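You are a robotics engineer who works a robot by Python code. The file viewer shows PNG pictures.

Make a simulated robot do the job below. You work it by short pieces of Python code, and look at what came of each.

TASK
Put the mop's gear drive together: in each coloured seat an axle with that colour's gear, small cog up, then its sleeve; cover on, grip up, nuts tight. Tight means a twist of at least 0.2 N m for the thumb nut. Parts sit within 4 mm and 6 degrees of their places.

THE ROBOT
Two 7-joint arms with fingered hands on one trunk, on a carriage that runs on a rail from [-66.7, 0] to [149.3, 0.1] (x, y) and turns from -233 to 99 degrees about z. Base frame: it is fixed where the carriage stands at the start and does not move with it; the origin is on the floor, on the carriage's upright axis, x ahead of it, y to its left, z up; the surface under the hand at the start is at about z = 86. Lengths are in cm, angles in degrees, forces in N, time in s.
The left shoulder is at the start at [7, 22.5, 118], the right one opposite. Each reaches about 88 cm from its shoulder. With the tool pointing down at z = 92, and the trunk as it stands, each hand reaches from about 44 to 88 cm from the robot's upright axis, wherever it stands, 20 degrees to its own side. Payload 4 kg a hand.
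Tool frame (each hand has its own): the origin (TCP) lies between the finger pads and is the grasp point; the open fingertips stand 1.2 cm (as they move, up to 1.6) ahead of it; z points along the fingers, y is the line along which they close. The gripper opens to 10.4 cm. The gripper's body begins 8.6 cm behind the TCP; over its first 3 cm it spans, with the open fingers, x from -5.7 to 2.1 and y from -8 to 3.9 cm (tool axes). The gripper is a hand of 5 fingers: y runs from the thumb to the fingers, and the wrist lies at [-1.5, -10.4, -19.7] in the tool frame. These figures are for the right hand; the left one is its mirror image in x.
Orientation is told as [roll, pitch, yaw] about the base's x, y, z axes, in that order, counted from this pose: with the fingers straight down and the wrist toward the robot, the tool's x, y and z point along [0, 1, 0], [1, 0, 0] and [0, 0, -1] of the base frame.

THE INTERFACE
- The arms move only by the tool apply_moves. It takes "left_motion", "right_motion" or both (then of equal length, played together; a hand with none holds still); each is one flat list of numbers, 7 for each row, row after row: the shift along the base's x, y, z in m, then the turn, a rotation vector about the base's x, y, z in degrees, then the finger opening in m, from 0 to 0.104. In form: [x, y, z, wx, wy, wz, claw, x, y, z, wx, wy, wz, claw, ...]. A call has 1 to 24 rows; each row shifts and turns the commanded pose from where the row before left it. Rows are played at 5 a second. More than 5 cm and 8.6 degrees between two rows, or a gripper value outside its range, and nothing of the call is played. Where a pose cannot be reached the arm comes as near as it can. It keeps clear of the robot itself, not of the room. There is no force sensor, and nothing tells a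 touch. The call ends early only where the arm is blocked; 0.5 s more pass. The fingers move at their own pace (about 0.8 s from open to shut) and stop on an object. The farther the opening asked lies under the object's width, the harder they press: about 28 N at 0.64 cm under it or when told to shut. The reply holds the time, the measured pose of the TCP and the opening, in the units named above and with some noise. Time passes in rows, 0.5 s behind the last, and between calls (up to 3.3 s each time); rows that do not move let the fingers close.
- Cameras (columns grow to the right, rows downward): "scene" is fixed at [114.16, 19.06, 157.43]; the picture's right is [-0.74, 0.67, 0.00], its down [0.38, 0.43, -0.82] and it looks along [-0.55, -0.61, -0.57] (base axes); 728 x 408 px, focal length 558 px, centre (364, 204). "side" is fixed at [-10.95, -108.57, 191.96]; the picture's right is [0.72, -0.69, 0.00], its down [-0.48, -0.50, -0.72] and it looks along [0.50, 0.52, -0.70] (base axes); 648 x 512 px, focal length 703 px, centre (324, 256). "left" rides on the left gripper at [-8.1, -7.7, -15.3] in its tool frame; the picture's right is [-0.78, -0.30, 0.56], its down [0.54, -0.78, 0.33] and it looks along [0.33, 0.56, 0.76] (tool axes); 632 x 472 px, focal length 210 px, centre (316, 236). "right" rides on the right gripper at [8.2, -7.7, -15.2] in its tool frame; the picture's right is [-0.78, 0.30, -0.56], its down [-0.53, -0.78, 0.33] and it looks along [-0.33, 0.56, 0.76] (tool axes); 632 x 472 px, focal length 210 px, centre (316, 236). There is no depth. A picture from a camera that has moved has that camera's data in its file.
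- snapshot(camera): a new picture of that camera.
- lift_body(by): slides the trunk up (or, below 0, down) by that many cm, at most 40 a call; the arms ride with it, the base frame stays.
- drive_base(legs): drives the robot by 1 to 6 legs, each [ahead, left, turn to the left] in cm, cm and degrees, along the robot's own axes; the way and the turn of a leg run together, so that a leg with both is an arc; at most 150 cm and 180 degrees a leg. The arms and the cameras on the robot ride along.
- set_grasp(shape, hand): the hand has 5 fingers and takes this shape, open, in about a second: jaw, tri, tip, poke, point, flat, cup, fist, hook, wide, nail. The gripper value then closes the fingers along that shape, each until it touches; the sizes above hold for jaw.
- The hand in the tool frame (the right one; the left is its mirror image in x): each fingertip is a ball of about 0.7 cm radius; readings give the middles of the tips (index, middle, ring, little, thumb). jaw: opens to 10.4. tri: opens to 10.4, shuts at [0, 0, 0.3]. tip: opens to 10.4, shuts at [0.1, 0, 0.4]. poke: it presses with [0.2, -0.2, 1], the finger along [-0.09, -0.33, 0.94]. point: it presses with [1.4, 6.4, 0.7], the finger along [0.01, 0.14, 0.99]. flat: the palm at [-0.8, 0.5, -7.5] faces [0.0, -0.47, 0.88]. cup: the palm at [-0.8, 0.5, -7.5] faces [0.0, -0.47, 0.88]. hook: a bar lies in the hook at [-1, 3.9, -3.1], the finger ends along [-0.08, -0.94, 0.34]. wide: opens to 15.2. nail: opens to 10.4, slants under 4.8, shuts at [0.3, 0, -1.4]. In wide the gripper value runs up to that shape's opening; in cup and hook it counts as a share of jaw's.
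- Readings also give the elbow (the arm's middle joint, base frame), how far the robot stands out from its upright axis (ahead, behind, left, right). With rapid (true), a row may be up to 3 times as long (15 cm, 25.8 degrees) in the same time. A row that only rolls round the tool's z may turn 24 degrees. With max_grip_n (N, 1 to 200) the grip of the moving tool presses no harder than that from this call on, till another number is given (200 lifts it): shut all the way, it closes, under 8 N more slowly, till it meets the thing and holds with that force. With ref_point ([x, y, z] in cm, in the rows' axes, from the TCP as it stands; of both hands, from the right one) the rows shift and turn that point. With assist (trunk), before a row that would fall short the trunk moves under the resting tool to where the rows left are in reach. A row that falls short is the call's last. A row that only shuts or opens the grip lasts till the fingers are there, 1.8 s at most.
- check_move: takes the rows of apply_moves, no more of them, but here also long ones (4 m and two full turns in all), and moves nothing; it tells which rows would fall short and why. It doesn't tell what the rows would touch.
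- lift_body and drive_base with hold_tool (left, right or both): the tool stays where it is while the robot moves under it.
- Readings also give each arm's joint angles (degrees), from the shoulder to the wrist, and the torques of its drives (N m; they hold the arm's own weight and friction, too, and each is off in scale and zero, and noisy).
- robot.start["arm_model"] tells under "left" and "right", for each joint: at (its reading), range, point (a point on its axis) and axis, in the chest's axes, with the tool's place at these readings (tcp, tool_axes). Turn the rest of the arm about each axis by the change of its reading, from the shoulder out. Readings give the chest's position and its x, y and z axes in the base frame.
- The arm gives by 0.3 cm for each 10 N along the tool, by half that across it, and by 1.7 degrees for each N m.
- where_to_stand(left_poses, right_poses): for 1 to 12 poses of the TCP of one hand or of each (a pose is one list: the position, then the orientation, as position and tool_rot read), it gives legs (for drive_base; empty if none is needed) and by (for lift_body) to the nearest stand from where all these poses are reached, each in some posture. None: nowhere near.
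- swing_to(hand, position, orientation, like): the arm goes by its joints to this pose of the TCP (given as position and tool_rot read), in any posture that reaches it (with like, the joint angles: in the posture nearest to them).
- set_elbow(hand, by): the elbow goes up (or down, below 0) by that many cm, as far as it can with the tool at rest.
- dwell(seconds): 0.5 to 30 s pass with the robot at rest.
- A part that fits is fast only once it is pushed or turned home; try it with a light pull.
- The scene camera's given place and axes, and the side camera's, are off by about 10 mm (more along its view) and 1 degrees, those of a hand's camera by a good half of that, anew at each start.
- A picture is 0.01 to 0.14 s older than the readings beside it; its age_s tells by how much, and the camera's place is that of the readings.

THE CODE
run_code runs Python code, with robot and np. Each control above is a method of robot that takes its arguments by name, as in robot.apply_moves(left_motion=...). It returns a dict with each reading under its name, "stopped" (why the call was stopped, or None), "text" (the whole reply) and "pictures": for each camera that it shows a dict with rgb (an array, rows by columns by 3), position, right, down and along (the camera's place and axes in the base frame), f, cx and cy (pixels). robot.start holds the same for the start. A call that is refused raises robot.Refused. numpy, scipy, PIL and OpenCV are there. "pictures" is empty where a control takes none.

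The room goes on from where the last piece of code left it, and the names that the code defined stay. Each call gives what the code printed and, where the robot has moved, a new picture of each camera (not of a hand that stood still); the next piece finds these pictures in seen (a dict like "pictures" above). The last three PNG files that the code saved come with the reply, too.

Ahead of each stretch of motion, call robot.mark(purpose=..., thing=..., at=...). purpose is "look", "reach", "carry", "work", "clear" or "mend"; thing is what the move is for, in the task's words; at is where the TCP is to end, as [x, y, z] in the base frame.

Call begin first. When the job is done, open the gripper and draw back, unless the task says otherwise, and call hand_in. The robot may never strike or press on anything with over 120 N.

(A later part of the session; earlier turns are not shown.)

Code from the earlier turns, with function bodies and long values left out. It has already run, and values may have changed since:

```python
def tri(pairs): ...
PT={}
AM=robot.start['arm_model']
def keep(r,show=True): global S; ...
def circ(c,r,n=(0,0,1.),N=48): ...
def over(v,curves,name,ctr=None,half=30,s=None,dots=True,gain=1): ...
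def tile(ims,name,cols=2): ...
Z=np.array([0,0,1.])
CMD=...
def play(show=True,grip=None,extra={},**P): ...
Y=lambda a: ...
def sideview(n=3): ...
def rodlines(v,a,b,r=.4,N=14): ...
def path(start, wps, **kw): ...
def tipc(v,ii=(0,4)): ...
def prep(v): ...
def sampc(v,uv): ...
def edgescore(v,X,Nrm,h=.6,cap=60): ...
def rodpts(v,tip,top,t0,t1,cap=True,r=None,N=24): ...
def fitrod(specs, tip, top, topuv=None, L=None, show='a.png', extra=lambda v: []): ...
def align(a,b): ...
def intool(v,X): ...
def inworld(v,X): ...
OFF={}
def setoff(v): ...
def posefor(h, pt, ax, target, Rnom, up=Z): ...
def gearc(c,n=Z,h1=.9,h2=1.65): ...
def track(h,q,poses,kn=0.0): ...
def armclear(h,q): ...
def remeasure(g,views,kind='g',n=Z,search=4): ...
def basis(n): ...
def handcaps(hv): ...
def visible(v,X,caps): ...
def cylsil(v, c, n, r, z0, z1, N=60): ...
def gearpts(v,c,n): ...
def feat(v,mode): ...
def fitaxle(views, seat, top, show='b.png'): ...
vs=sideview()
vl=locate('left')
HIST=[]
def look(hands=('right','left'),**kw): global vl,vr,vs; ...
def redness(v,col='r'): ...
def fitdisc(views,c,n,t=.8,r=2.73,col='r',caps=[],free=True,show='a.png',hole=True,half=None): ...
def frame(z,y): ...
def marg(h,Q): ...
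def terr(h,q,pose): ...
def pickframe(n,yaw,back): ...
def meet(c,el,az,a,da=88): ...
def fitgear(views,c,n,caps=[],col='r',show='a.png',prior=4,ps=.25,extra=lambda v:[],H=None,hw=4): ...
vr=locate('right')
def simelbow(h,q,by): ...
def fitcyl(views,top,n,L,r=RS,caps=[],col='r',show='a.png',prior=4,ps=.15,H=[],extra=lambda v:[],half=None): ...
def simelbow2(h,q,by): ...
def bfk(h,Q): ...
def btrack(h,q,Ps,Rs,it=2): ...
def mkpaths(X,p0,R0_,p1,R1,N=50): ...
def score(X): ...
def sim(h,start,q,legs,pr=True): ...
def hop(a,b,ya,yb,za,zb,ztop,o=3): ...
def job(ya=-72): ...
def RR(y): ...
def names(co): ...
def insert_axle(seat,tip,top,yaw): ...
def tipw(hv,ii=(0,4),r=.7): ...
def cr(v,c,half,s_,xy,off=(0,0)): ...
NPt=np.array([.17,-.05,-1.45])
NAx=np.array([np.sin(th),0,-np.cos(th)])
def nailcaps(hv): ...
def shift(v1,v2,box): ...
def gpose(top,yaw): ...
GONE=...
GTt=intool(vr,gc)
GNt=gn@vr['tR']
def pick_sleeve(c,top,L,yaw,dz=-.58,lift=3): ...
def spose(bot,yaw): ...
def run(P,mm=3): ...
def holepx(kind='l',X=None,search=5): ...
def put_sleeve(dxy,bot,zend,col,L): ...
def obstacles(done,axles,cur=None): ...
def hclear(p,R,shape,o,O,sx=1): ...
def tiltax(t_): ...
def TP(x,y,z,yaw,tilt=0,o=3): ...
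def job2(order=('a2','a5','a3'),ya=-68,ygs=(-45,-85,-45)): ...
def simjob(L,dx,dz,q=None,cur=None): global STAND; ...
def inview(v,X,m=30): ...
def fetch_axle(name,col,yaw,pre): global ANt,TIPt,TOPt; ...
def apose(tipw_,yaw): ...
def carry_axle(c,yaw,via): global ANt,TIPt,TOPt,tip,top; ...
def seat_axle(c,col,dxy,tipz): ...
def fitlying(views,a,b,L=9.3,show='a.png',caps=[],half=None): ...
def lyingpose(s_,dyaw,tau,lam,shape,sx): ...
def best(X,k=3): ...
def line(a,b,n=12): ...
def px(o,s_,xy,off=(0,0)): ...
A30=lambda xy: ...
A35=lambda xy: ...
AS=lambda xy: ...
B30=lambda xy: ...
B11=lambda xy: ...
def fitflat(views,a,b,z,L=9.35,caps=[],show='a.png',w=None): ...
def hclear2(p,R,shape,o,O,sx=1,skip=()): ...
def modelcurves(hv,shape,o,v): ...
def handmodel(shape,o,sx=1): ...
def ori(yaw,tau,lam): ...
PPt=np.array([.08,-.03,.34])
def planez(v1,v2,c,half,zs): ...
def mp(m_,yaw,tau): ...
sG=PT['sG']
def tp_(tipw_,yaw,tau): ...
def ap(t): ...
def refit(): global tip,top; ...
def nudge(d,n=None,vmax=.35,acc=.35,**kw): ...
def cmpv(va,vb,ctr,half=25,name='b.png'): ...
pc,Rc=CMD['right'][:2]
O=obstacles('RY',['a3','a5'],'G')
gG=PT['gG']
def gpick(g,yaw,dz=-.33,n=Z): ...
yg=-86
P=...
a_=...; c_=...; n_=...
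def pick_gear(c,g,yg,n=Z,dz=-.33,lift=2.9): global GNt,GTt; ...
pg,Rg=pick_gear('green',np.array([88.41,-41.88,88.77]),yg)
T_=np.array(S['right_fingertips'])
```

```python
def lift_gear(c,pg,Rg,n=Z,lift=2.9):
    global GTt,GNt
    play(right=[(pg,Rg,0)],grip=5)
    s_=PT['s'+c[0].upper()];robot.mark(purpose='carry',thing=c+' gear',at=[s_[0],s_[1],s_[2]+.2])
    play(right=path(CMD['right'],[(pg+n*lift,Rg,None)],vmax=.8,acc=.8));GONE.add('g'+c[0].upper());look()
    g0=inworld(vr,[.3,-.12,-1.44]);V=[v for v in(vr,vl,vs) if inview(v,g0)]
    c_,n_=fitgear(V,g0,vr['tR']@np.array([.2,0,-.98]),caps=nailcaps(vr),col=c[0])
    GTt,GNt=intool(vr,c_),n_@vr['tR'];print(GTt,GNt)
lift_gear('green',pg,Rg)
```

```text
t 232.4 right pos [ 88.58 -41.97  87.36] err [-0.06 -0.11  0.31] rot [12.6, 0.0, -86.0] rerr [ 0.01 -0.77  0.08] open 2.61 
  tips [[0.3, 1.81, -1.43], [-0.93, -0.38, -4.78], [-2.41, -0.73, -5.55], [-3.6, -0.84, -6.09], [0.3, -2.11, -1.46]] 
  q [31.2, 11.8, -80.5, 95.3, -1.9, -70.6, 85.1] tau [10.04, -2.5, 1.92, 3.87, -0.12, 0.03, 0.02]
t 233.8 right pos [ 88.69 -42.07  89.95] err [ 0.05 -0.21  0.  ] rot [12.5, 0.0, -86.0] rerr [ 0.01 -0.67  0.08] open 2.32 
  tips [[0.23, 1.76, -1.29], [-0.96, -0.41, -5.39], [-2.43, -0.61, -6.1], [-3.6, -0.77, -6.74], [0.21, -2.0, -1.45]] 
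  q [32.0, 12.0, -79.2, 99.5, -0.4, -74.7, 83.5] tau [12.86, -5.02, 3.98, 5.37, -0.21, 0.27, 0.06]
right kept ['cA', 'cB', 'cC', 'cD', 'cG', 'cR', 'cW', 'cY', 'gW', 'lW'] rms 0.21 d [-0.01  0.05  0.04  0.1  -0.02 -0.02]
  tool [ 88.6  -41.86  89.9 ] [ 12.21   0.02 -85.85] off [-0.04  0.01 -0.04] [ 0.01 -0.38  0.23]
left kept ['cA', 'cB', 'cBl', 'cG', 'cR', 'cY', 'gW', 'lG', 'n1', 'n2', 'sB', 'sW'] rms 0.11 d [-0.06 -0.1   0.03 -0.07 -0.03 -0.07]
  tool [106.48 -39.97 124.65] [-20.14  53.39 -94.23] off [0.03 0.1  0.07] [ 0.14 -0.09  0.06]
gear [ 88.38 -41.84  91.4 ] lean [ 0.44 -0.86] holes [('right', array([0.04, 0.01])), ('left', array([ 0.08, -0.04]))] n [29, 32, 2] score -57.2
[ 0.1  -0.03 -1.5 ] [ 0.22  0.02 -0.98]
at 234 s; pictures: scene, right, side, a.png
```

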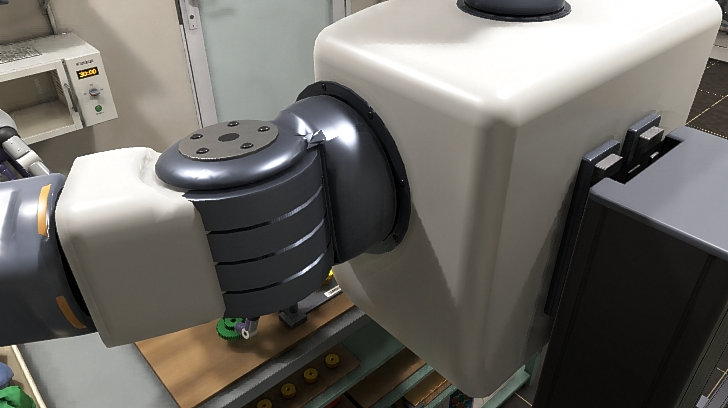

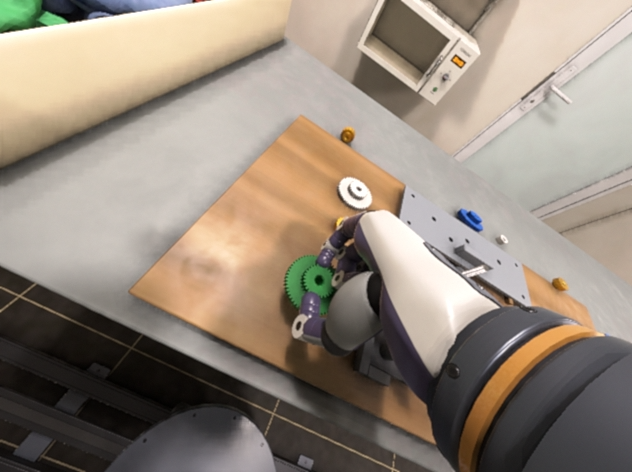

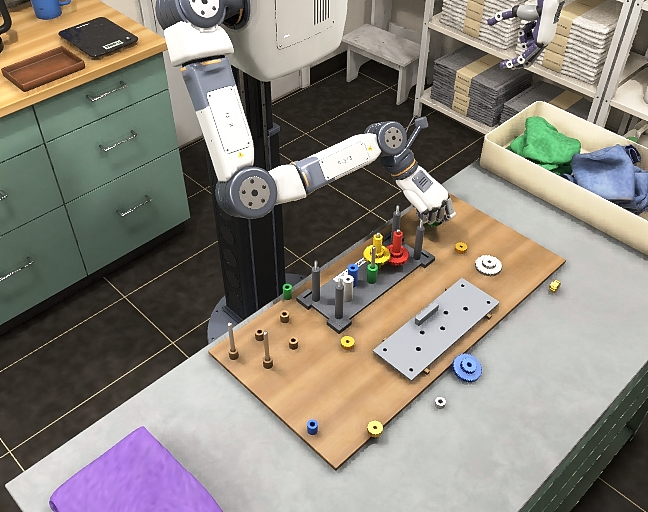

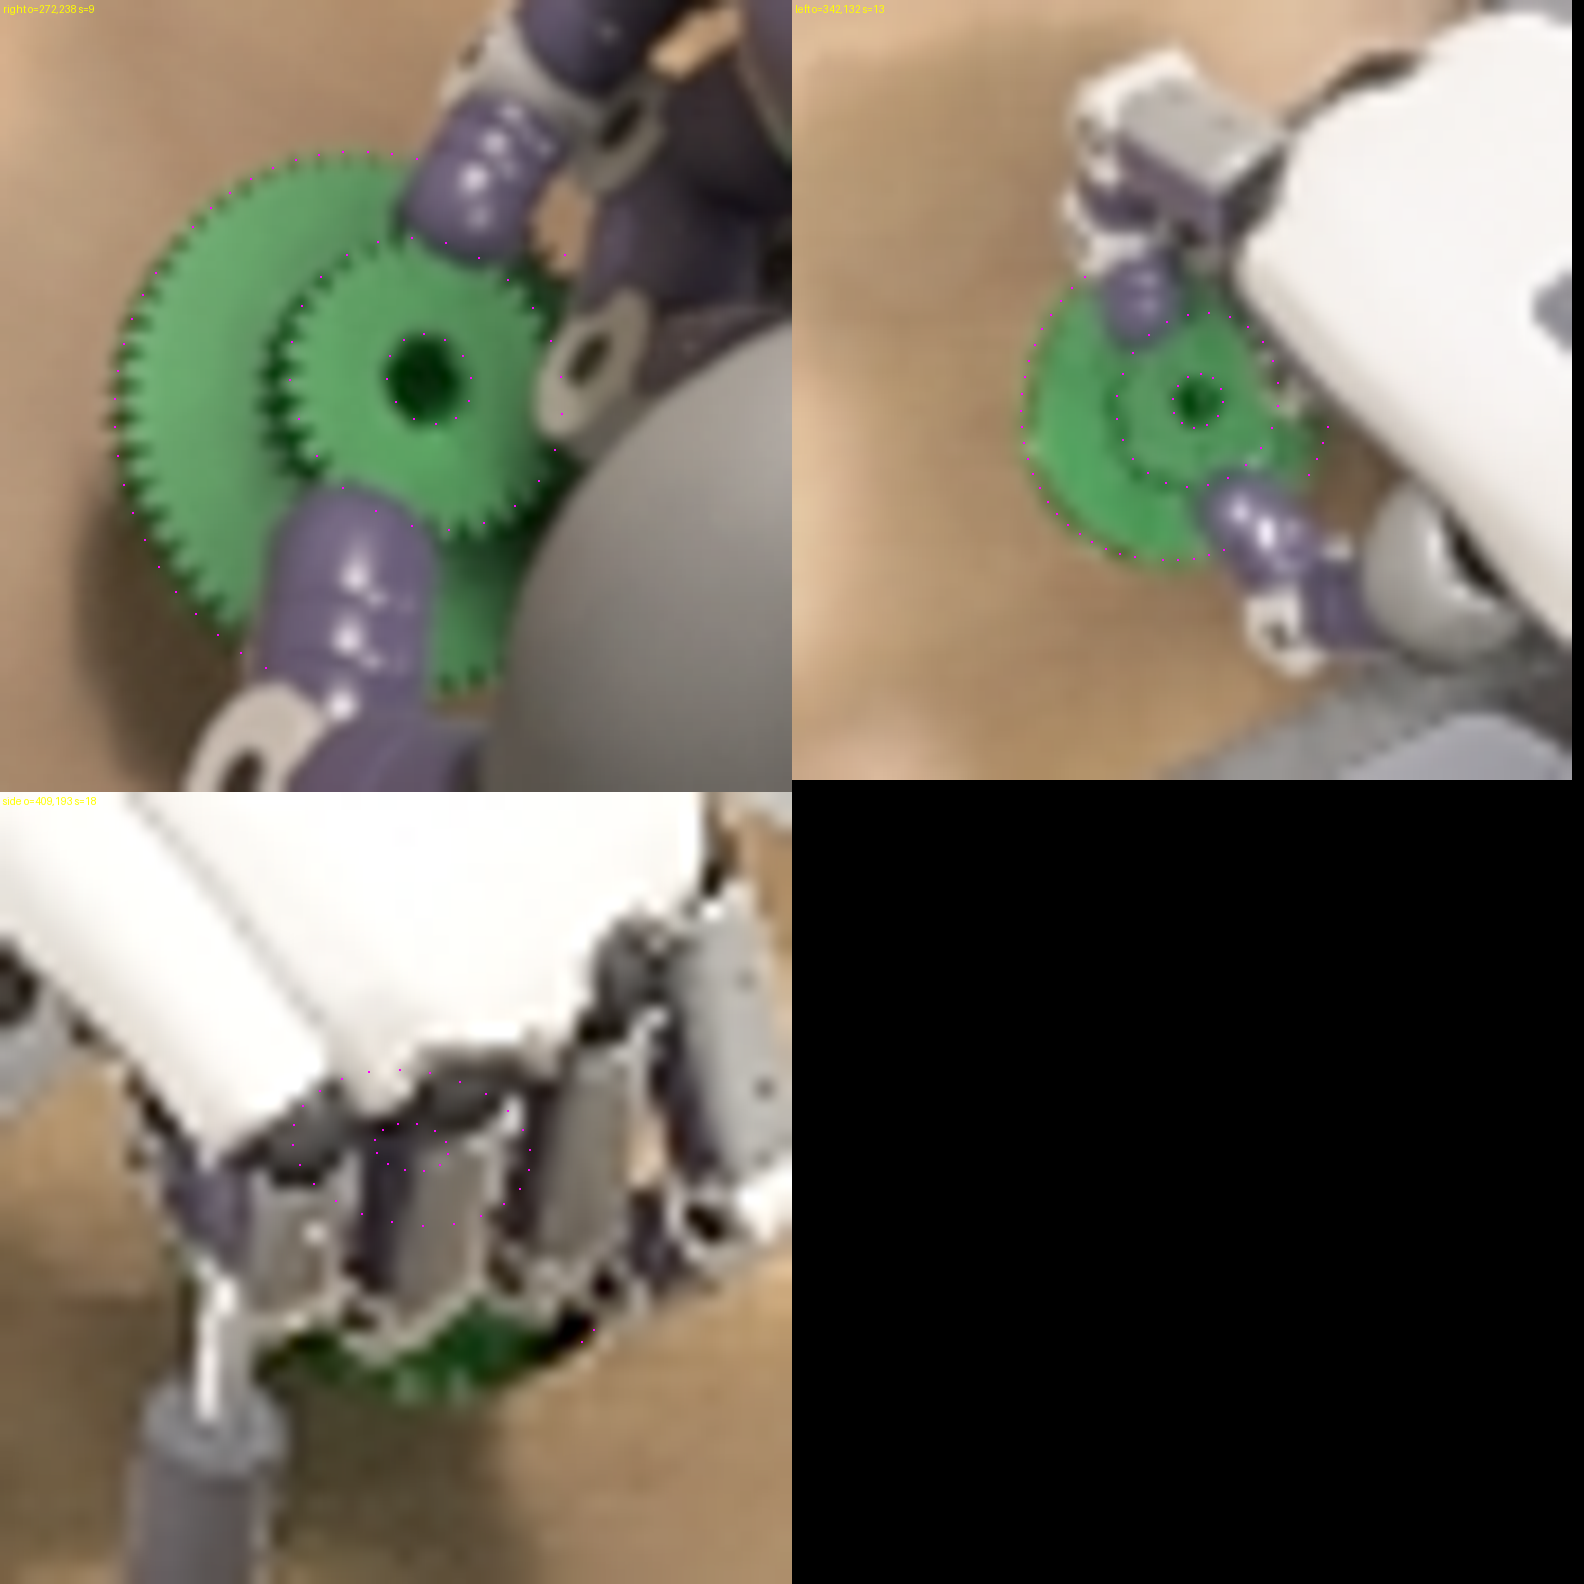

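```python
h_=HIST[-2];X=tri([(h_['vr'],(334.4,275.5)),(h_['vl'],(373.1,160.2))]);Xt=intool(h_['vr'],X);print('ring',Xt,'axle at that height',GTt+GNt*((Xt[2]-GTt[2])/GNt[2]))
def carry_gear(c,yaw,via,hov=99.9):
    global GTt,GNt,c_,n_
    OFF['right']=(np.array([0,0,-.04]),np.eye(3));x_=PT['x'+c[0].upper()]
    P=path(CMD['right'],[(*gpose(w[:3],w[3]),None) for w in via]+[(*gpose([x_[0],x_[1],101.8],yaw),None),(*gpose([x_[0],x_[1],hov],yaw),None)],vmax=3.2,acc=1.1,wmax=6)
    print(np.array([p+R@GTt for p,R,o in P]).round(1).tolist())
    if run(P): seegear(c)
def seegear(c):
    global GTt,GNt,c_,n_
    look();x_=PT['x'+c[0].upper()];g0=inworld(vr,GTt);V=[v for v in(vr,vl,vs) if inview(v,g0)]
    c_,n_=fitgear(V,g0,vr['tR']@GNt,caps=nailcaps(vr),col=c[0],prior=2,extra=lambda v:[circ(x_,.3,N=8)])
    print(intool(vr,c_),n_@vr['tR'],'bottom-axle',c_-n_*1.6-x_)
PT['xG']=np.array([66.29,-44.37,97.4])
carry_gear('green',-88,[(88,-41.9,101.5,-86),(80,-43,102.4,-87)])
```

```text
ring [-0.27  0.31 -2.99] axle at that height [ 0.43 -0.01 -2.99]
[[88.4, -41.8, 92.2], [88.3, -41.9, 93.9], [88.2, -41.9, 96.6], [88.0, -41.9, 99.5], [86.7, -42.1, 101.4], [84.0, -42.4, 102.0], [81.1, -42.8, 102.3], [78.2, -43.2, 102.3], [75.2, -43.5, 102.2], [72.2, -43.8, 102.1], [69.3, -44.1, 102.0], [66.7, -44.3, 101.8], [66.3, -44.4, 100.6], [66.3, -44.4, 99.9]]
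14 [ 31.  49. -64. 126.  17. -67.  75.] marg 16.0 j2 49 clear 4.3 every row is in reach
t 237.0 right pos [ 66.44 -44.33  98.33] err [-0.08  0.09 -0.12] rot [12.9, -1.1, -88.1] rerr [-0.22 -0.33  0.  ] open 2.33 
  tips [[0.23, 1.76, -1.29], [-0.96, -0.41, -5.39], [-2.43, -0.61, -6.1], [-3.6, -0.77, -6.74], [0.21, -2.0, -1.45]] 
  q [31.7, 49.6, -64.6, 125.9, 16.9, -66.9, 75.8] tau [10.76, 5.26, 4.92, 3.93, -0.3, 0.42, 0.06]
right kept ['cA', 'cB', 'cG', 'cR', 'cY', 'gW', 'lG', 'n1'] rms 0.10 d [ 0.04  0.   -0.11  0.08  0.07 -0.03]
  tool [ 66.42 -44.43  98.39] [ 12.65  -1.02 -88.16] off [-0.1  -0.02 -0.07] [-0.15 -0.07 -0.07]
left kept ['cA', 'cB', 'cBl', 'cG', 'cR', 'cY', 'gW', 'lG', 'n1', 'n2'] rms 0.18 d [-0.09 -0.05 -0.02 -0.05 -0.09 -0.02]
  tool [106.53 -39.97 124.7 ] [-20.08  53.35 -94.23] off [0.08 0.1  0.13] [ 0.09 -0.12  0.01]
gear [ 66.22 -44.31 100.04] lean [-0.48 -1.68] holes [('right', array([0.2 , 0.09])), ('left', array([0.32, 0.52]))] n [25, 37, 4] score -50.2
[ 0.17 -0.1  -1.66] [ 0.21  0.05 -0.98] bottom-axle [-0.06  0.11  1.04]
at 237 s; pictures: scene, right, side, a.png
```

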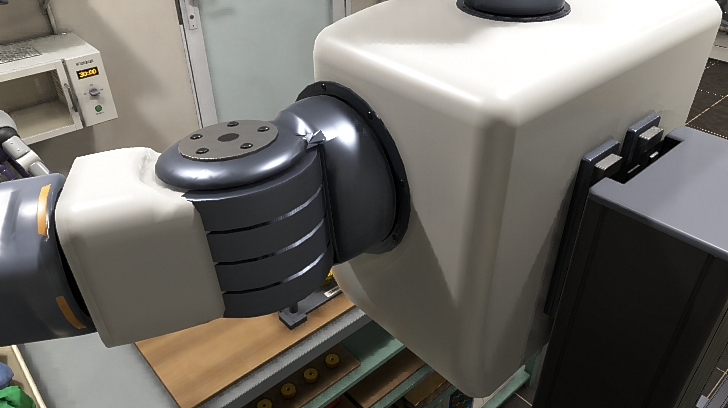

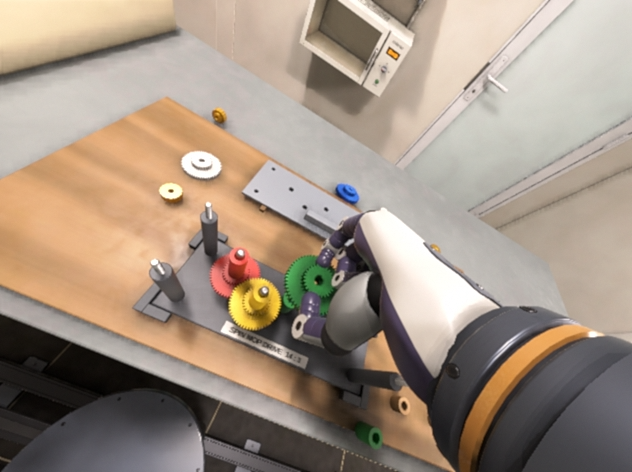

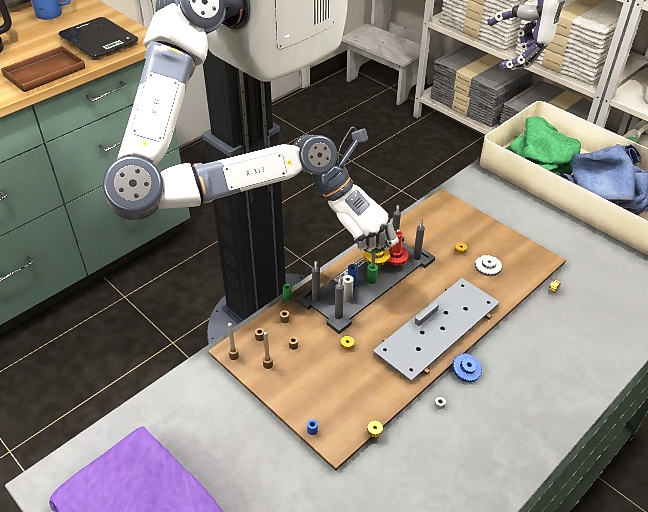

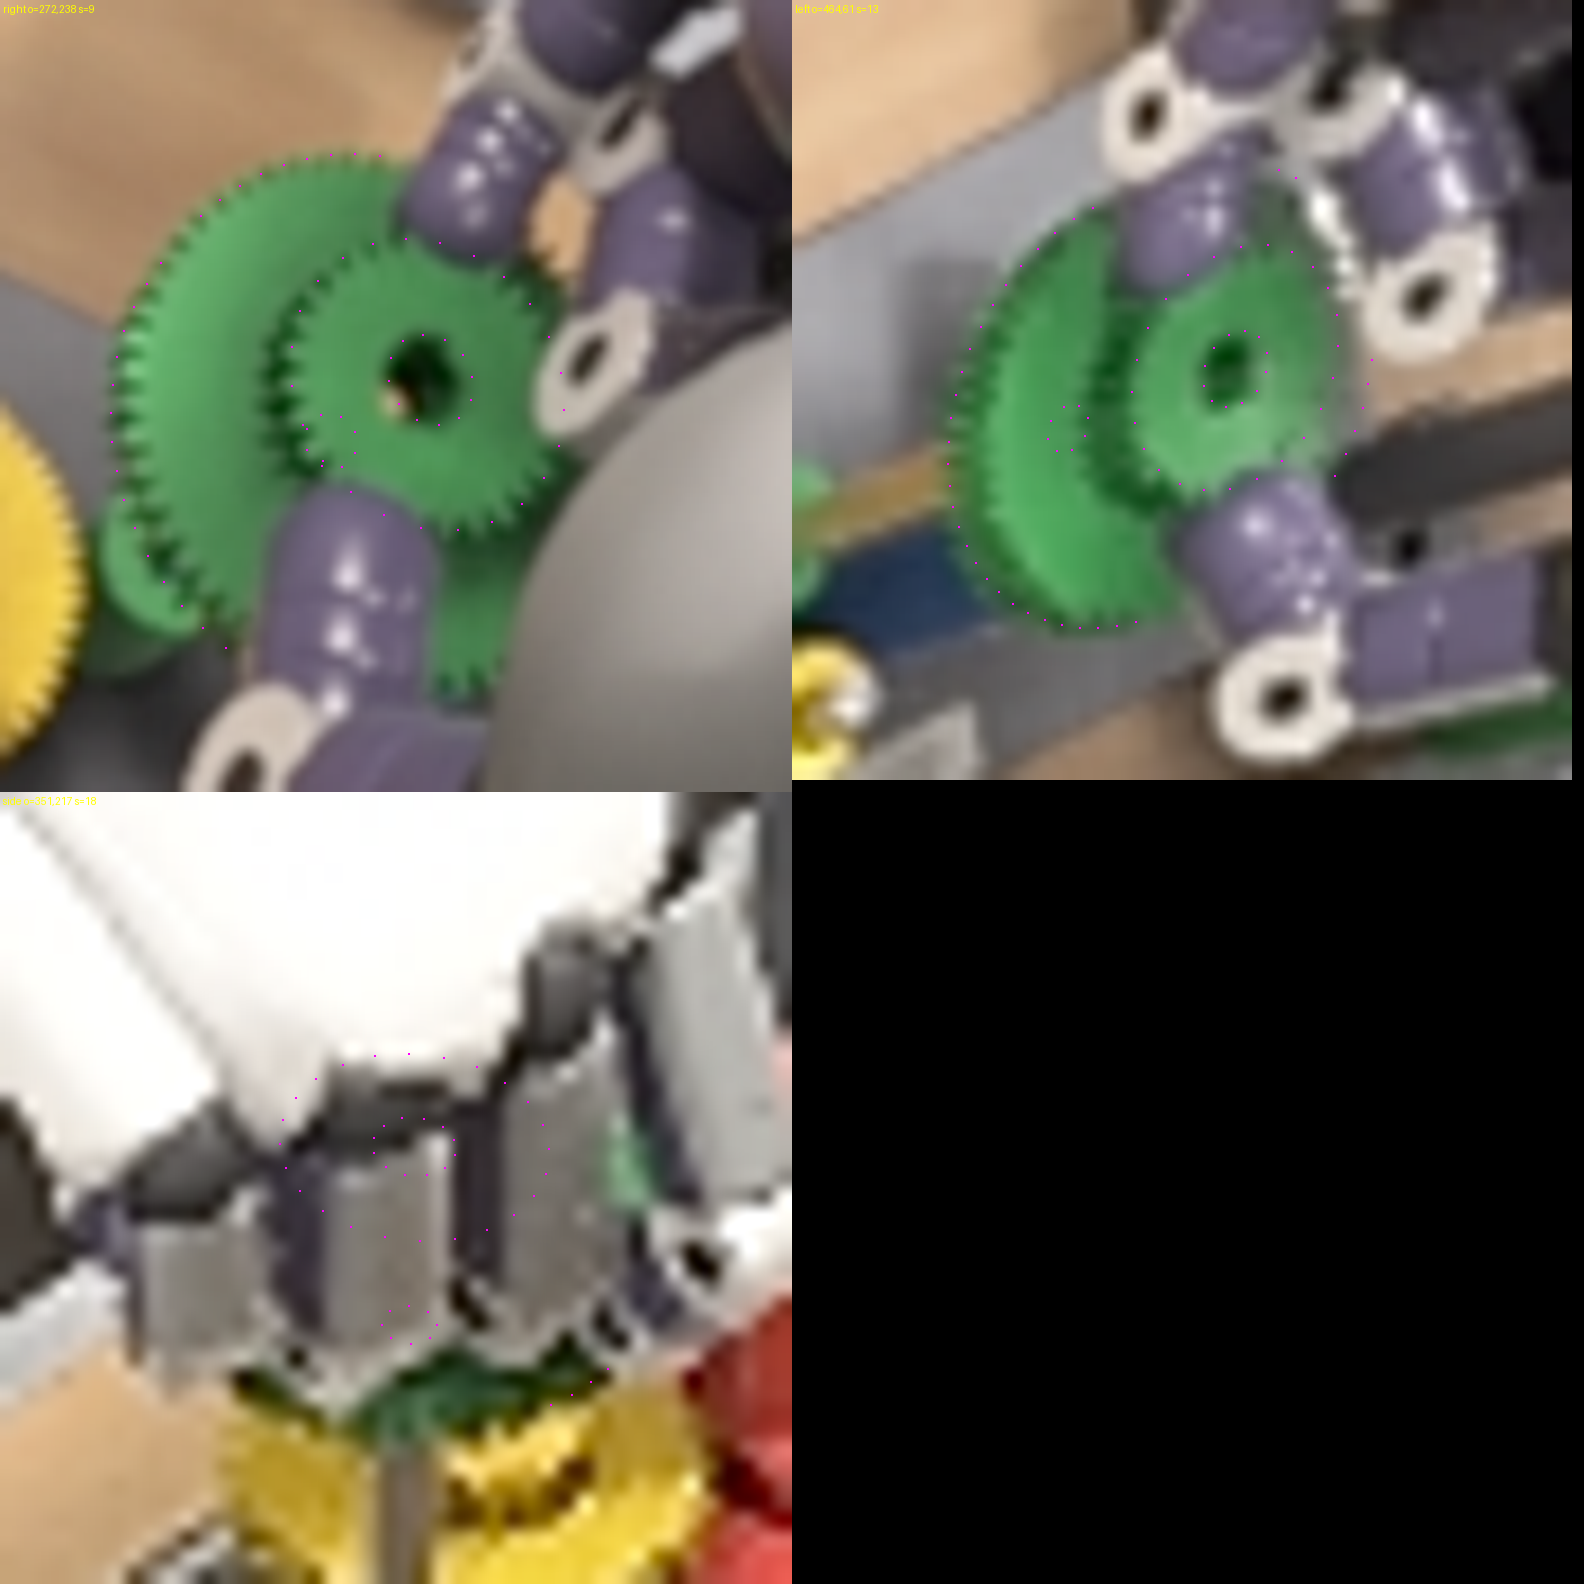

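```python
GTt=(GTt+intool(vr,c_))/2;print(inworld(vr,GTt));u0=holepx('g',GTt);v0_=vr
nudge([.06,-.03,-1.75],vmax=.5,acc=.5);u1=holepx('g',GTt);print(u0,u1);look();cmpv(v0_,vr,(315,280),half=25)
```

```text
[ 66.21 -44.34  99.96]
t 238.4 right pos [ 66.5  -44.55  96.68] err [-0.08 -0.1  -0.02] rot [12.9, -1.1, -88.1] rerr [-0.22 -0.33  0.  ] open 2.33 
  tips [[0.23, 1.76, -1.29], [-0.96, -0.41, -5.39], [-2.43, -0.61, -6.1], [-3.6, -0.77, -6.74], [0.21, -2.0, -1.45]] 
  q [30.2, 48.8, -65.1, 123.7, 14.9, -64.8, 75.9] tau [10.66, 5.44, 4.61, 4.25, -0.32, 0.45, 0.11]
[319.7  280.11] [319.72 280.12]
right kept ['cA', 'cB', 'cG', 'cR', 'cY', 'gW', 'lG', 'lW', 'n1'] rms 0.10 d [ 0.12 -0.06 -0.1   0.07  0.09  0.02]
  tool [ 66.49 -44.54  96.67] [ 12.59  -1.05 -88.15] off [-0.08 -0.1  -0.03] [-0.18 -0.01 -0.06]
left kept ['cA', 'cB', 'cBl', 'cG', 'cR', 'cY', 'gW', 'lG', 'n1', 'n2'] rms 0.13 d [-0.06 -0.08  0.01 -0.04 -0.09 -0.02]
  tool [106.51 -39.97 124.65] [-20.1   53.35 -94.25] off [0.06 0.09 0.08] [ 0.1  -0.11 -0.  ]
at 238 s; pictures: scene, right, side, b.png
```

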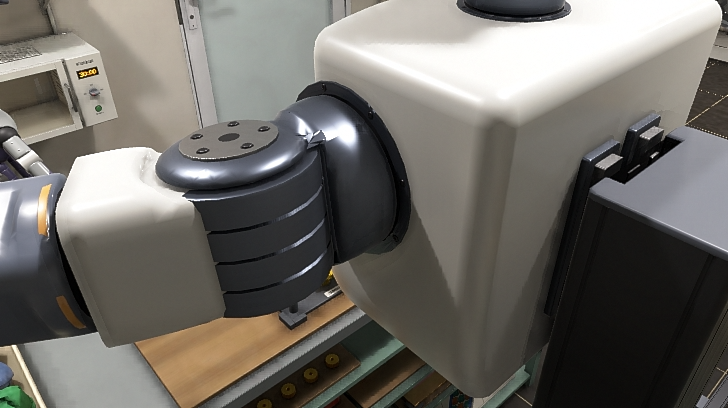

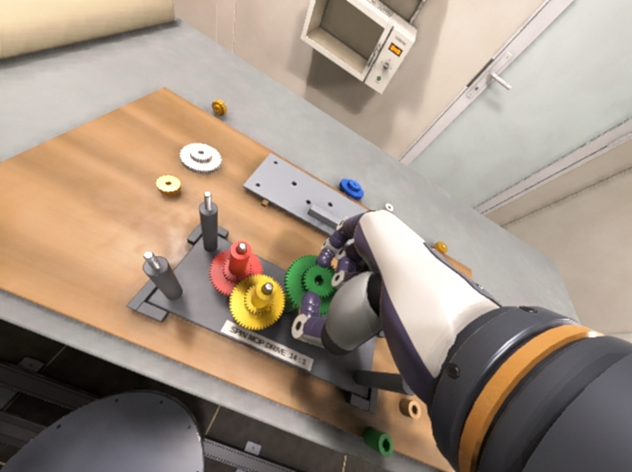

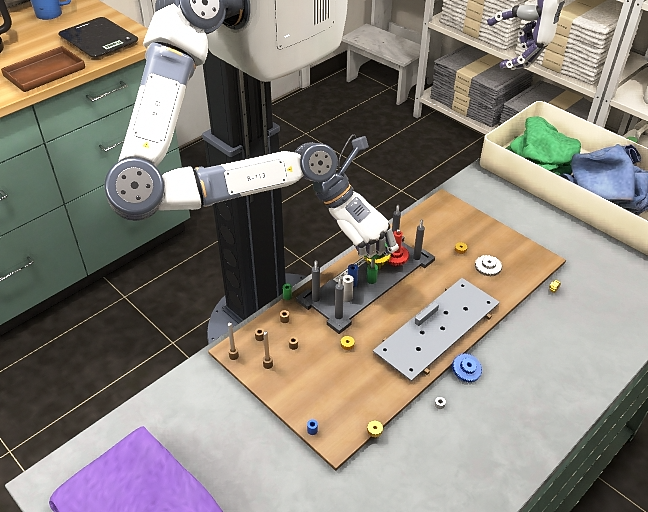

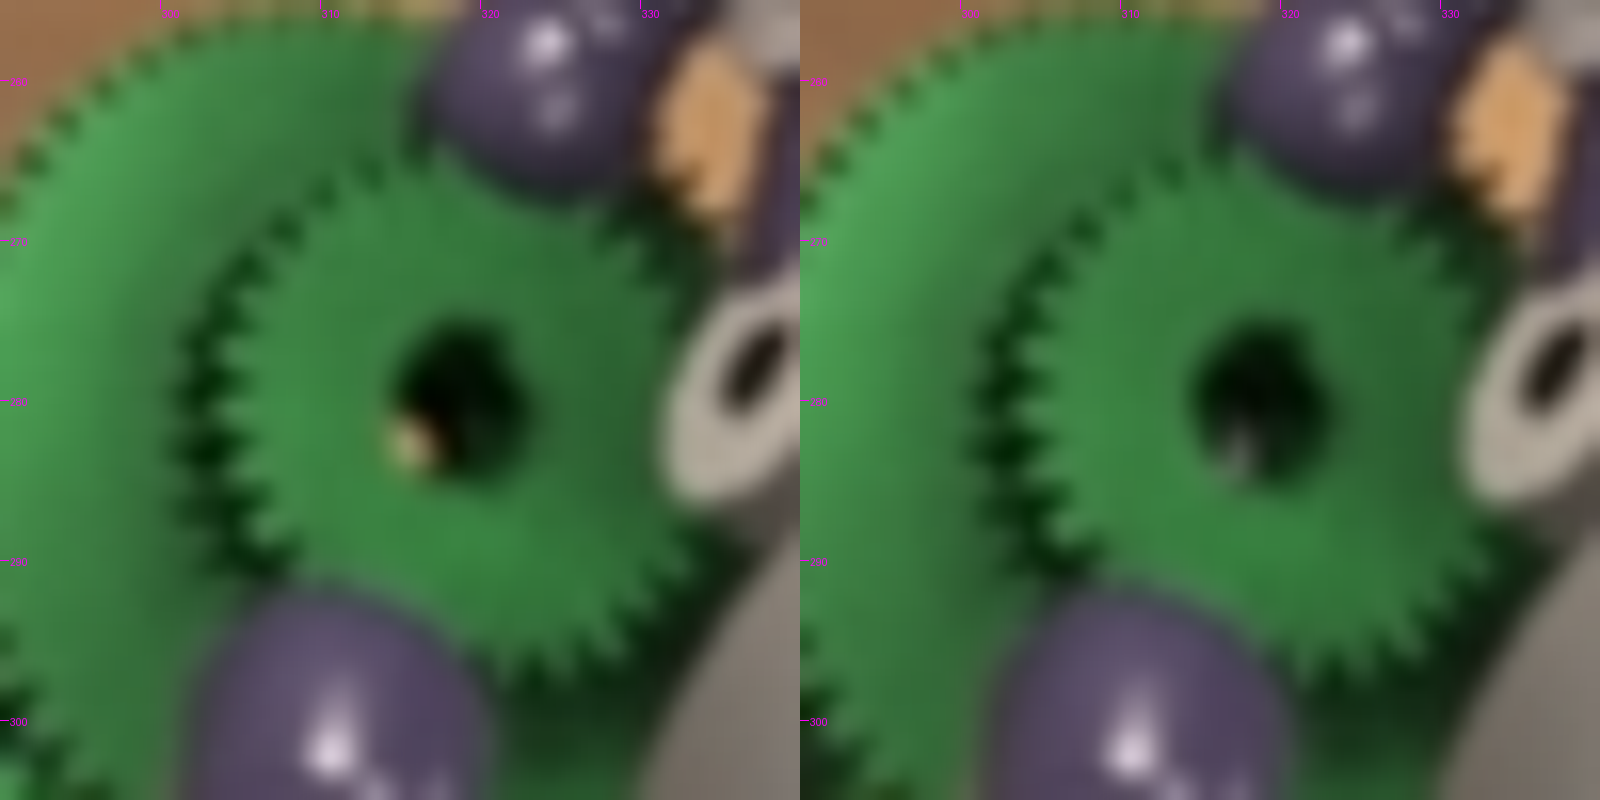

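```python
zt=inworld(vr,GTt)[2];print(zt)
nudge([0,.04,sG[2]+1.67-zt],vmax=.9,acc=.5);look();cmpv(v0_,vr,(315,280),half=25)
c_,n_=fitgear([vr,vl],np.array([sG[0],sG[1],sG[2]+1.65]),Z,caps=nailcaps(vr),col='g',prior=2,H=[]);print(c_-sG,inworld(vr,GTt)-sG)
```

```text
98.24109529430609
t 240.1 right pos [ 66.42 -44.57  91.94] err [-0.16 -0.16  0.13] rot [12.9, -1.1, -88.1] rerr [-0.22 -0.33  0.  ] open 2.34 
  tips [[0.2, 1.82, -1.45], [-0.96, -0.41, -5.39], [-2.43, -0.61, -6.1], [-3.6, -0.77, -6.74], [0.21, -2.0, -1.45]] 
  q [27.2, 47.0, -67.6, 117.2, 9.4, -58.7, 77.7] tau [9.72, 5.5, 4.31, 3.91, -0.12, 0.3, 0.0]
right kept ['cA', 'cB', 'cC', 'cG', 'cR', 'cY', 'gW', 'lB', 'lG', 'lW', 'n1'] rms 0.19 d [ 0.07 -0.   -0.12 -0.   -0.02  0.04]
  tool [ 66.5  -44.48  91.89] [ 12.66  -1.09 -88.1 ] off [-0.08 -0.07  0.08] [-0.22 -0.09 -0.01]
left kept ['cA', 'cB', 'cBl', 'cG', 'cR', 'cY', 'gW', 'n1', 'n2', 'sB'] rms 0.17 d [-0.06 -0.03  0.12  0.07 -0.12 -0.  ]
  tool [106.52 -39.91 124.58] [-20.13  53.22 -94.3 ] off [0.07 0.16 0.01] [-0.04 -0.08 -0.02]
gear [ 66.21 -44.44  93.49] lean [ 0.58 -1.73] holes [] n [27, 38] score -39.0
[-0.09 -0.04  1.81] [-0.01  0.01  1.78]
at 240 s; pictures: scene, right, side, b.png, a.png
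```

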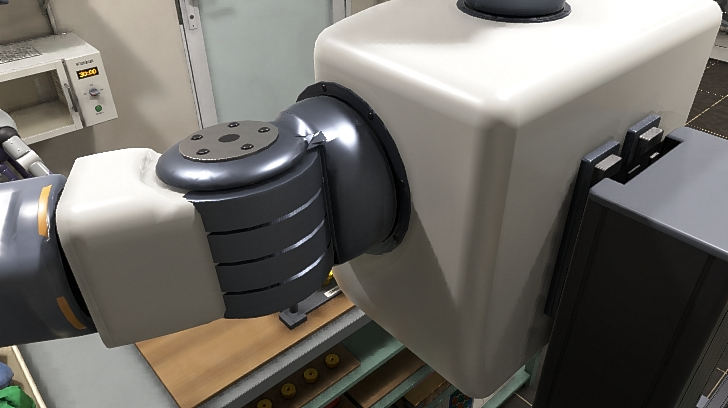

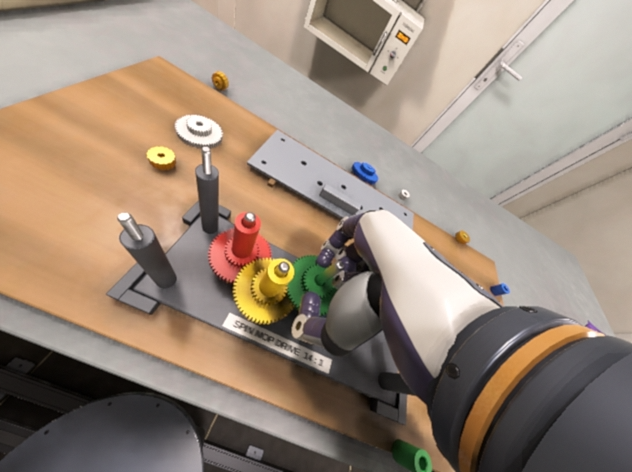

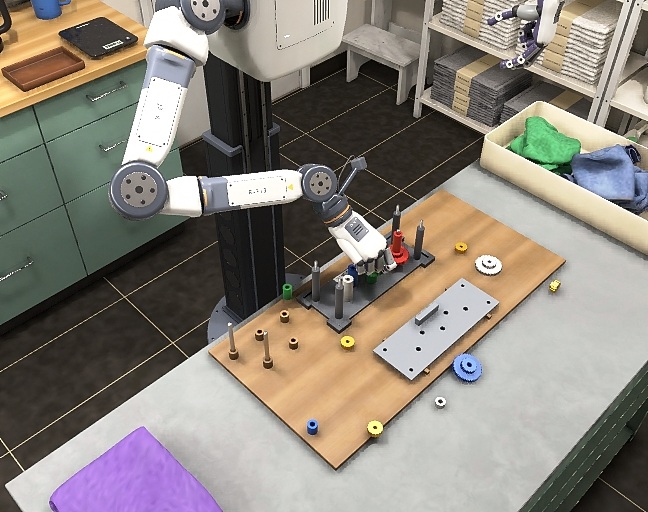

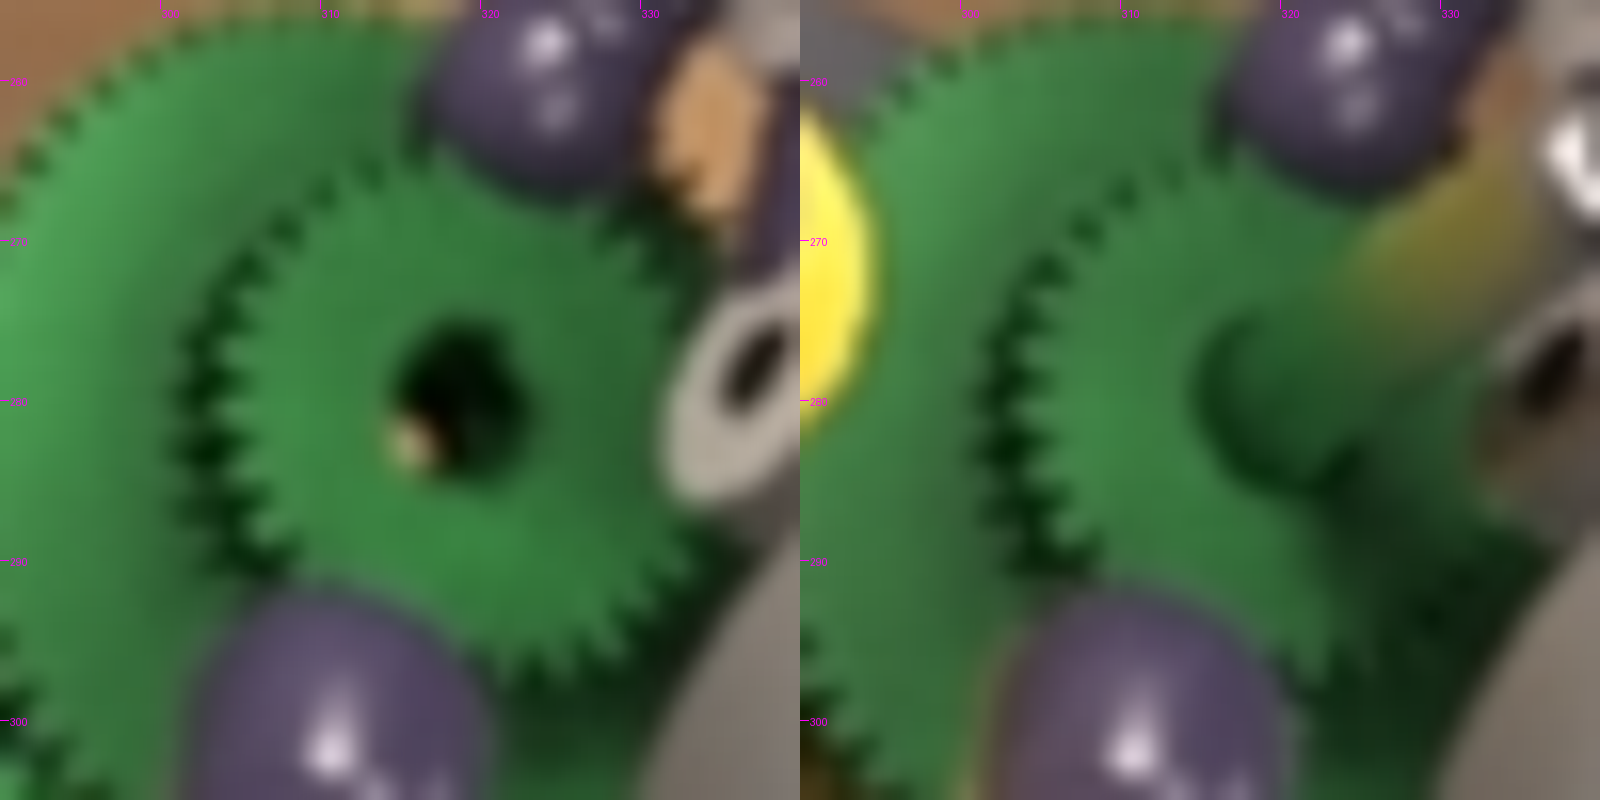

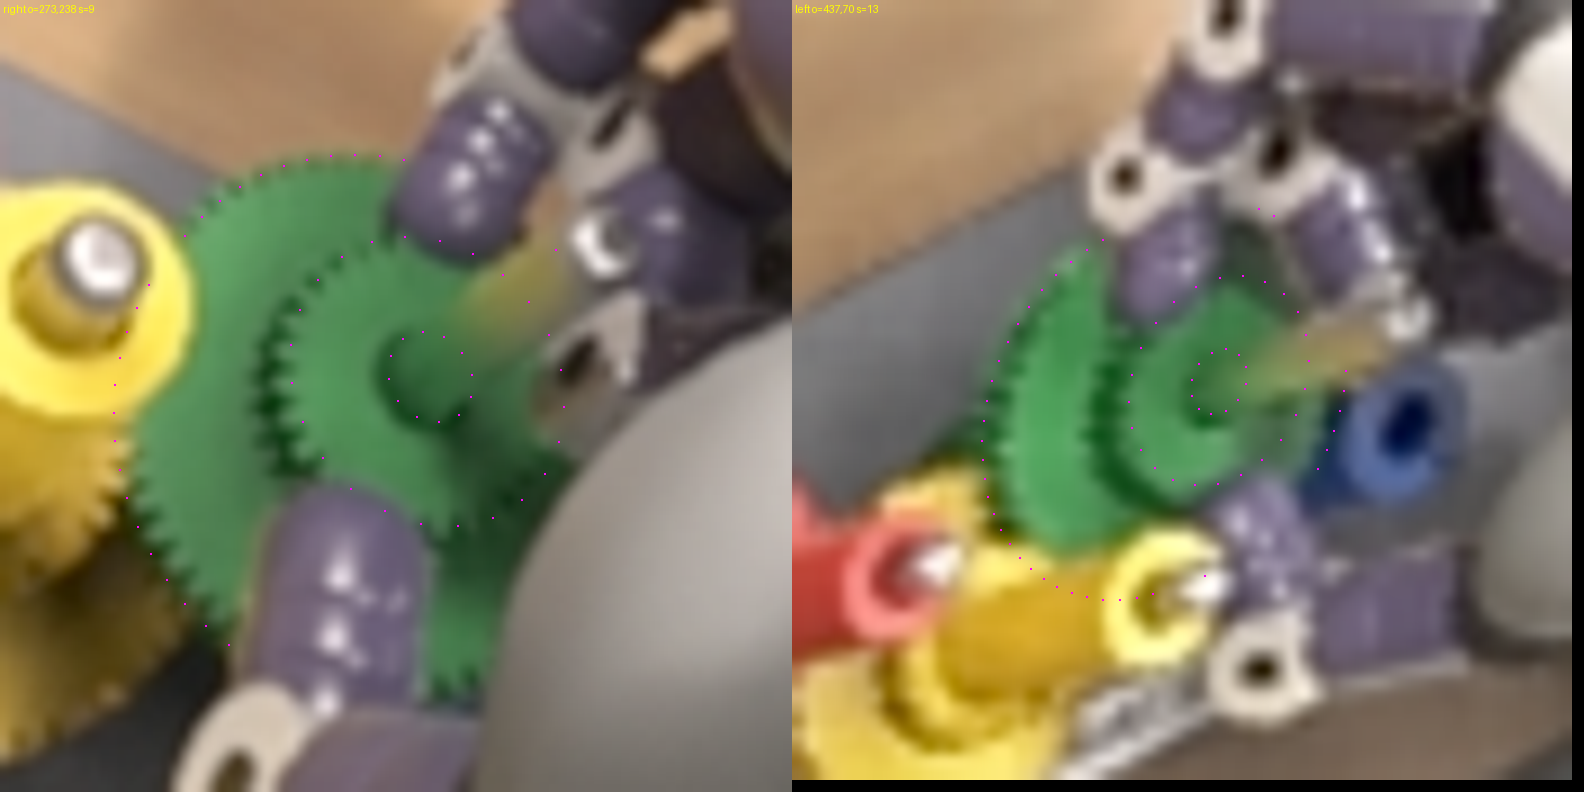

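```python
O=obstacles('RY',['a3','a5'],'G');lG=PT['lG'];pc,Rc=CMD['right'][:2]
for ys in(-60,-70,-80,-90,-100):
  for lam in(0,-8):
    Rg=ori(ys,0,lam);pg=lG-Rg@np.array([.08,-.08,-.58])
    P=path(CMD['right'],[(np.array([pc[0],pc[1],100]),Rc,None),(np.array([pg[0],pg[1],101]),Rg,None),(pg,Rg,None)])
    Q=track('right',S['right_joint angles'],P)
    print(ys,lam,Q[-1].round(),'marg %.1f j2 %.0f'%(marg('right',Q),Q[:,1].max()),'arm %.1f'%min(armclear('right',q)[0] for q in Q),min(hclear(pg+Z*d,Rg,'tip',3.2,O) for d in(0,2,4,6,8)))
print(AM['right']['range'])
```

```text
-60 0 [ 21.  76. -74. 121.  10. -28.  54.] marg 7.6 j2 86 arm 5.8 (0.3, 'pNR', [0.5, 3.6, -3.3])
-60 -8 [ 14.  77. -71. 120. -17. -22.  77.] marg 7.2 j2 89 arm 5.8 (0.71, 'pNR', [0.5, 3.6, -3.3])
-70 0 [ 19.  74. -72. 123.   2. -36.  68.] marg 5.7 j2 85 arm 5.8 (0.38, 'pNR', [0.5, 3.6, -3.3])
-70 -8 [ 12.  75. -71. 122. -20. -33.  85.] marg 5.0 j2 87 arm 5.8 (0.76, 'pNR', [0.5, 3.6, -3.3])
-80 0 [ 17.  72. -71. 125.  -2. -45.  78.] marg 4.2 j2 82 arm 5.8 (0.74, 'pNR', [0.5, 3.6, -3.3])
-80 -8 [ 11.  73. -71. 124. -21. -44.  91.] marg 3.2 j2 84 arm 5.8 (1.02, 'pNR', [0.5, 3.6, -3.3])
-90 0 [ 16.  70. -70. 126.  -4. -55.  86.] marg 2.7 j2 79 arm 5.8 (1.26, 'pNR', [0.6, 3.4, -4.2])
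-90 -8 [ 11.  70. -71. 126. -20. -55.  95.] marg 1.8 j2 80 arm 5.8 (1.44, 'pNR', [0.5, 3.6, -3.3])
-100 0 [ 15.  67. -70. 127.  -4. -64.  93.] marg 1.9 j2 75 arm 5.8 (1.72, 'pNR', [0.9, 2.7, -7.1])
-100 -8 [ 11.  66. -71. 126. -19. -66.  99.] marg 0.8 j2 74 arm 5.8 (1.95, 'pNR', [0.5, 3.6, -3.3])
[[-66.0, 170.0], [-23.0, 147.0], [-147.0, 147.0], [2.0, 144.0], [-164.0, 164.0], [-115.0, 115.0], [-172.0, 172.0]]
at 240 s; pictures: none, as the robot has not moved
```

```python
for ys in(-75,-85,-95):
  for tau in(12,20,28):
    Rg=ori(ys,tau,0);pg=lG-Z*.92-Rg@PPt
    P=path(CMD['right'],[(np.array([pc[0],pc[1],99.8]),Rc,None),(np.array([pg[0],pg[1],99.8]),Rg,None),(pg,Rg,None)])
    ps=np.array([66.3,-44.4,96.3])-Z*.92-ori(-80,tau,0)@PPt
    P2=path(list(P[-1]),[(np.array([pg[0],pg[1],102]),Rg,None),(np.array([ps[0],ps[1],102]),ori(-80,tau,0),None),(ps,ori(-80,tau,0),None)])
    Q=track('right',S['right_joint angles'],P+P2)
    print(ys,tau,Q[len(P)-1].round(),'marg %.1f %.1f j2 %.0f'%(marg('right',Q[:len(P)]),marg('right',Q[len(P):]),Q[:,1].max()),'arm %.1f'%min(armclear('right',q)[0] for q in Q),min(hclear2(pg+Z*d,Rg,'tip',3.2,O,skip=(0,18)) for d in(0,2,4,6,8))[:2],hclear(pg+Z*3.5,Rg,'tip',10.4,O)[:2],hclear(ps,ori(-80,tau,0),'tip',3.2,O))
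```

```text
-75 12 [ 16.  77. -69. 119.   8. -24.  74.] marg 9.8 7.8 j2 89 arm 5.8 (0.94, 'plate') (0.47, 'pNR') (1.01, 'xG', [-0.8, 0.2, -3.3])
-75 20 [ 15.  78. -68. 115.  18. -12.  68.] marg 11.9 11.7 j2 91 arm 5.8 (0.94, 'plate') (0.49, 'pNR') (1.19, 'xG', [-0.8, 0.2, -3.3])
-75 28 [ 28.  78. -83. 110.  76.  -1.  17.] marg 13.3 15.7 j2 91 arm 4.3 (0.93, 'plate') (0.48, 'pNR') (1.27, 'xG', [0.0, -2.4, 0.3])
-85 12 [ 12.  76. -67. 122.  -2. -32.  89.] marg 7.7 5.2 j2 88 arm 5.8 (1.11, 'plate') (1.46, 'pNR') (1.01, 'xG', [-0.8, 0.2, -3.3])
-85 20 [ 10.  77. -65. 118.  -4. -20.  96.] marg 10.0 8.6 j2 91 arm 5.8 (1.12, 'plate') (1.49, 'pNR') (1.19, 'xG', [-0.8, 0.2, -3.3])
-85 28 [  6.  77. -61. 113. -11.  -9. 107.] marg 11.8 12.6 j2 92 arm 4.3 (1.13, 'plate') (1.49, 'pNR') (1.27, 'xG', [0.0, -2.4, 0.3])
-95 12 [ 10.  74. -66. 124.  -6. -42.  99.] marg 5.8 3.0 j2 86 arm 5.8 (1.39, 'plate') (2.29, 'pNR') (1.01, 'xG', [-0.8, 0.2, -3.3])
-95 20 [  6.  76. -64. 121. -12. -30. 109.] marg 7.7 5.7 j2 90 arm 5.8 (1.41, 'plate') (2.48, 'pNR') (1.19, 'xG', [-0.8, 0.2, -3.3])
-95 28 [  2.  77. -60. 117. -24. -20. 125.] marg 9.9 9.0 j2 92 arm 4.3 (1.41, 'board') (2.47, 'pNR') (1.27, 'xG', [0.0, -2.4, 0.3])
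at 240 s; pictures: none, as the robot has not moved
```

```python
ys=-88;Rs=ori(ys,16,0);OFF['right']=(np.array([-.05,-.05,-.06]),np.eye(3))
def lpick(top,R,dz=.92): return top-Z*dz-R@(PPt+[0,-.05,0])-OFF['right'][0],R@OFF['right'][1].T
pg,Rg=lpick(lG,Rs)
robot.mark(purpose='clear',thing='green gear',at=[pc[0],pc[1],99.5])
play(right=[(pc,Rc,3.6)],show=False)
robot.mark(purpose='reach',thing='green sleeve',at=list(pg))
P=path(CMD['right'],[(np.array([pc[0]-.1,pc[1],100]),Rc,None),(np.array([pg[0]-.3,pg[1],100.3]),Rg,None),(pg+Z*3.8,Rg,None)],vmax=4,acc=1.2,rnd=2)
O2=obstacles('RY',['a3','a5']);print([hclear(p,R,'nail',3.6,O2)[:2] for p,R,o in P])
if run(P):
    r=keep(robot.set_grasp(shape='tip',hand='right'),False);CMD['right'][2]=10.4;look()
    V=[v for v in(vr,vl,vs) if inview(v,lG)];X=remeasure(lG,V,'l');print(X-lG)
    c_,n_=fitgear([vl,vs],np.array([sG[0],sG[1],sG[2]+1.65]),Z,col='g',prior=2,H=[],show='b.png');print(c_-sG)
    tile([over(v,[circ(X,.88,N=16)],None,ctr=X,half=h_,gain=1.3) for v,h_ in((vr,60),(vl,33),(vs,33))],'a.png')
```

```text
[(1.54, 'wY'), (1.8, 'lY'), (2.68, 'xY'), (5.1, 'xY'), (4.64, 'pFRs'), (3.73, 'pNRs'), (2.47, 'pNRs'), (2.89, 'pNRs'), (3.13, 'pNRs'), (2.25, 'pNR'), (1.94, 'pNR'), (1.9, 'pNR')]
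12 [ 13.  81. -65. 127.   0. -31.  94.] marg 7.6 j2 88 clear 5.6 every row is in reach
t 244.7 right pos [ 51.09 -35.47  93.29] err [-0.07 -0.17  0.01] rot [16.5, -0.1, -88.3] rerr [-0.08 -0.5  -0.3 ] open 3.63 
  tips [[0.19, 2.53, -1.38], [-0.9, -0.34, -4.74], [-2.65, -0.68, -5.57], [-3.7, -0.81, -6.24], [0.11, -2.54, -1.51]] 
  q [10.8, 80.9, -63.1, 126.7, 1.0, -30.8, 93.9] tau [5.92, 13.19, 3.87, 3.35, -0.05, 0.14, 0.04]
right kept ['cA', 'cB', 'cBl', 'cC', 'cG', 'cR', 'cW', 'gW', 'lB', 'lG', 'lW', 'n1', 'n2', 'n3', 'sB', 'sW'] rms 0.22 d [ 0.   -0.07 -0.06  0.08  0.08 -0.02]
  tool [ 51.12 -35.33  93.29] [ 16.32  -0.12 -88.24] off [-0.04 -0.03  0.01] [-0.1  -0.33 -0.24]
left kept ['cA', 'cB', 'cBl', 'cG', 'cR', 'cY', 'gW', 'lG', 'n1', 'n2', 'sB', 'sW'] rms 0.09 d [-0.05 -0.1   0.01 -0.07 -0.06 -0.06]
  tool [106.48 -39.98 124.66] [-20.1   53.39 -94.22] off [0.03 0.09 0.09] [ 0.13 -0.11  0.04]
tri [ 51.29 -35.28  90.02] [('right', array([ 0.02, -0.03])), ('left', array([-0.06, -0.02])), ('side', array([-0.06, -0.04]))]
[ 0.01 -0.02 -0.01]
gear [ 66.31 -44.44  93.56] lean [0.58 3.1 ] holes [] n [60, 60] score -106.0
[ 0.01 -0.05  1.89]
at 246 s; pictures: scene, right, side, b.png, a.png
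```

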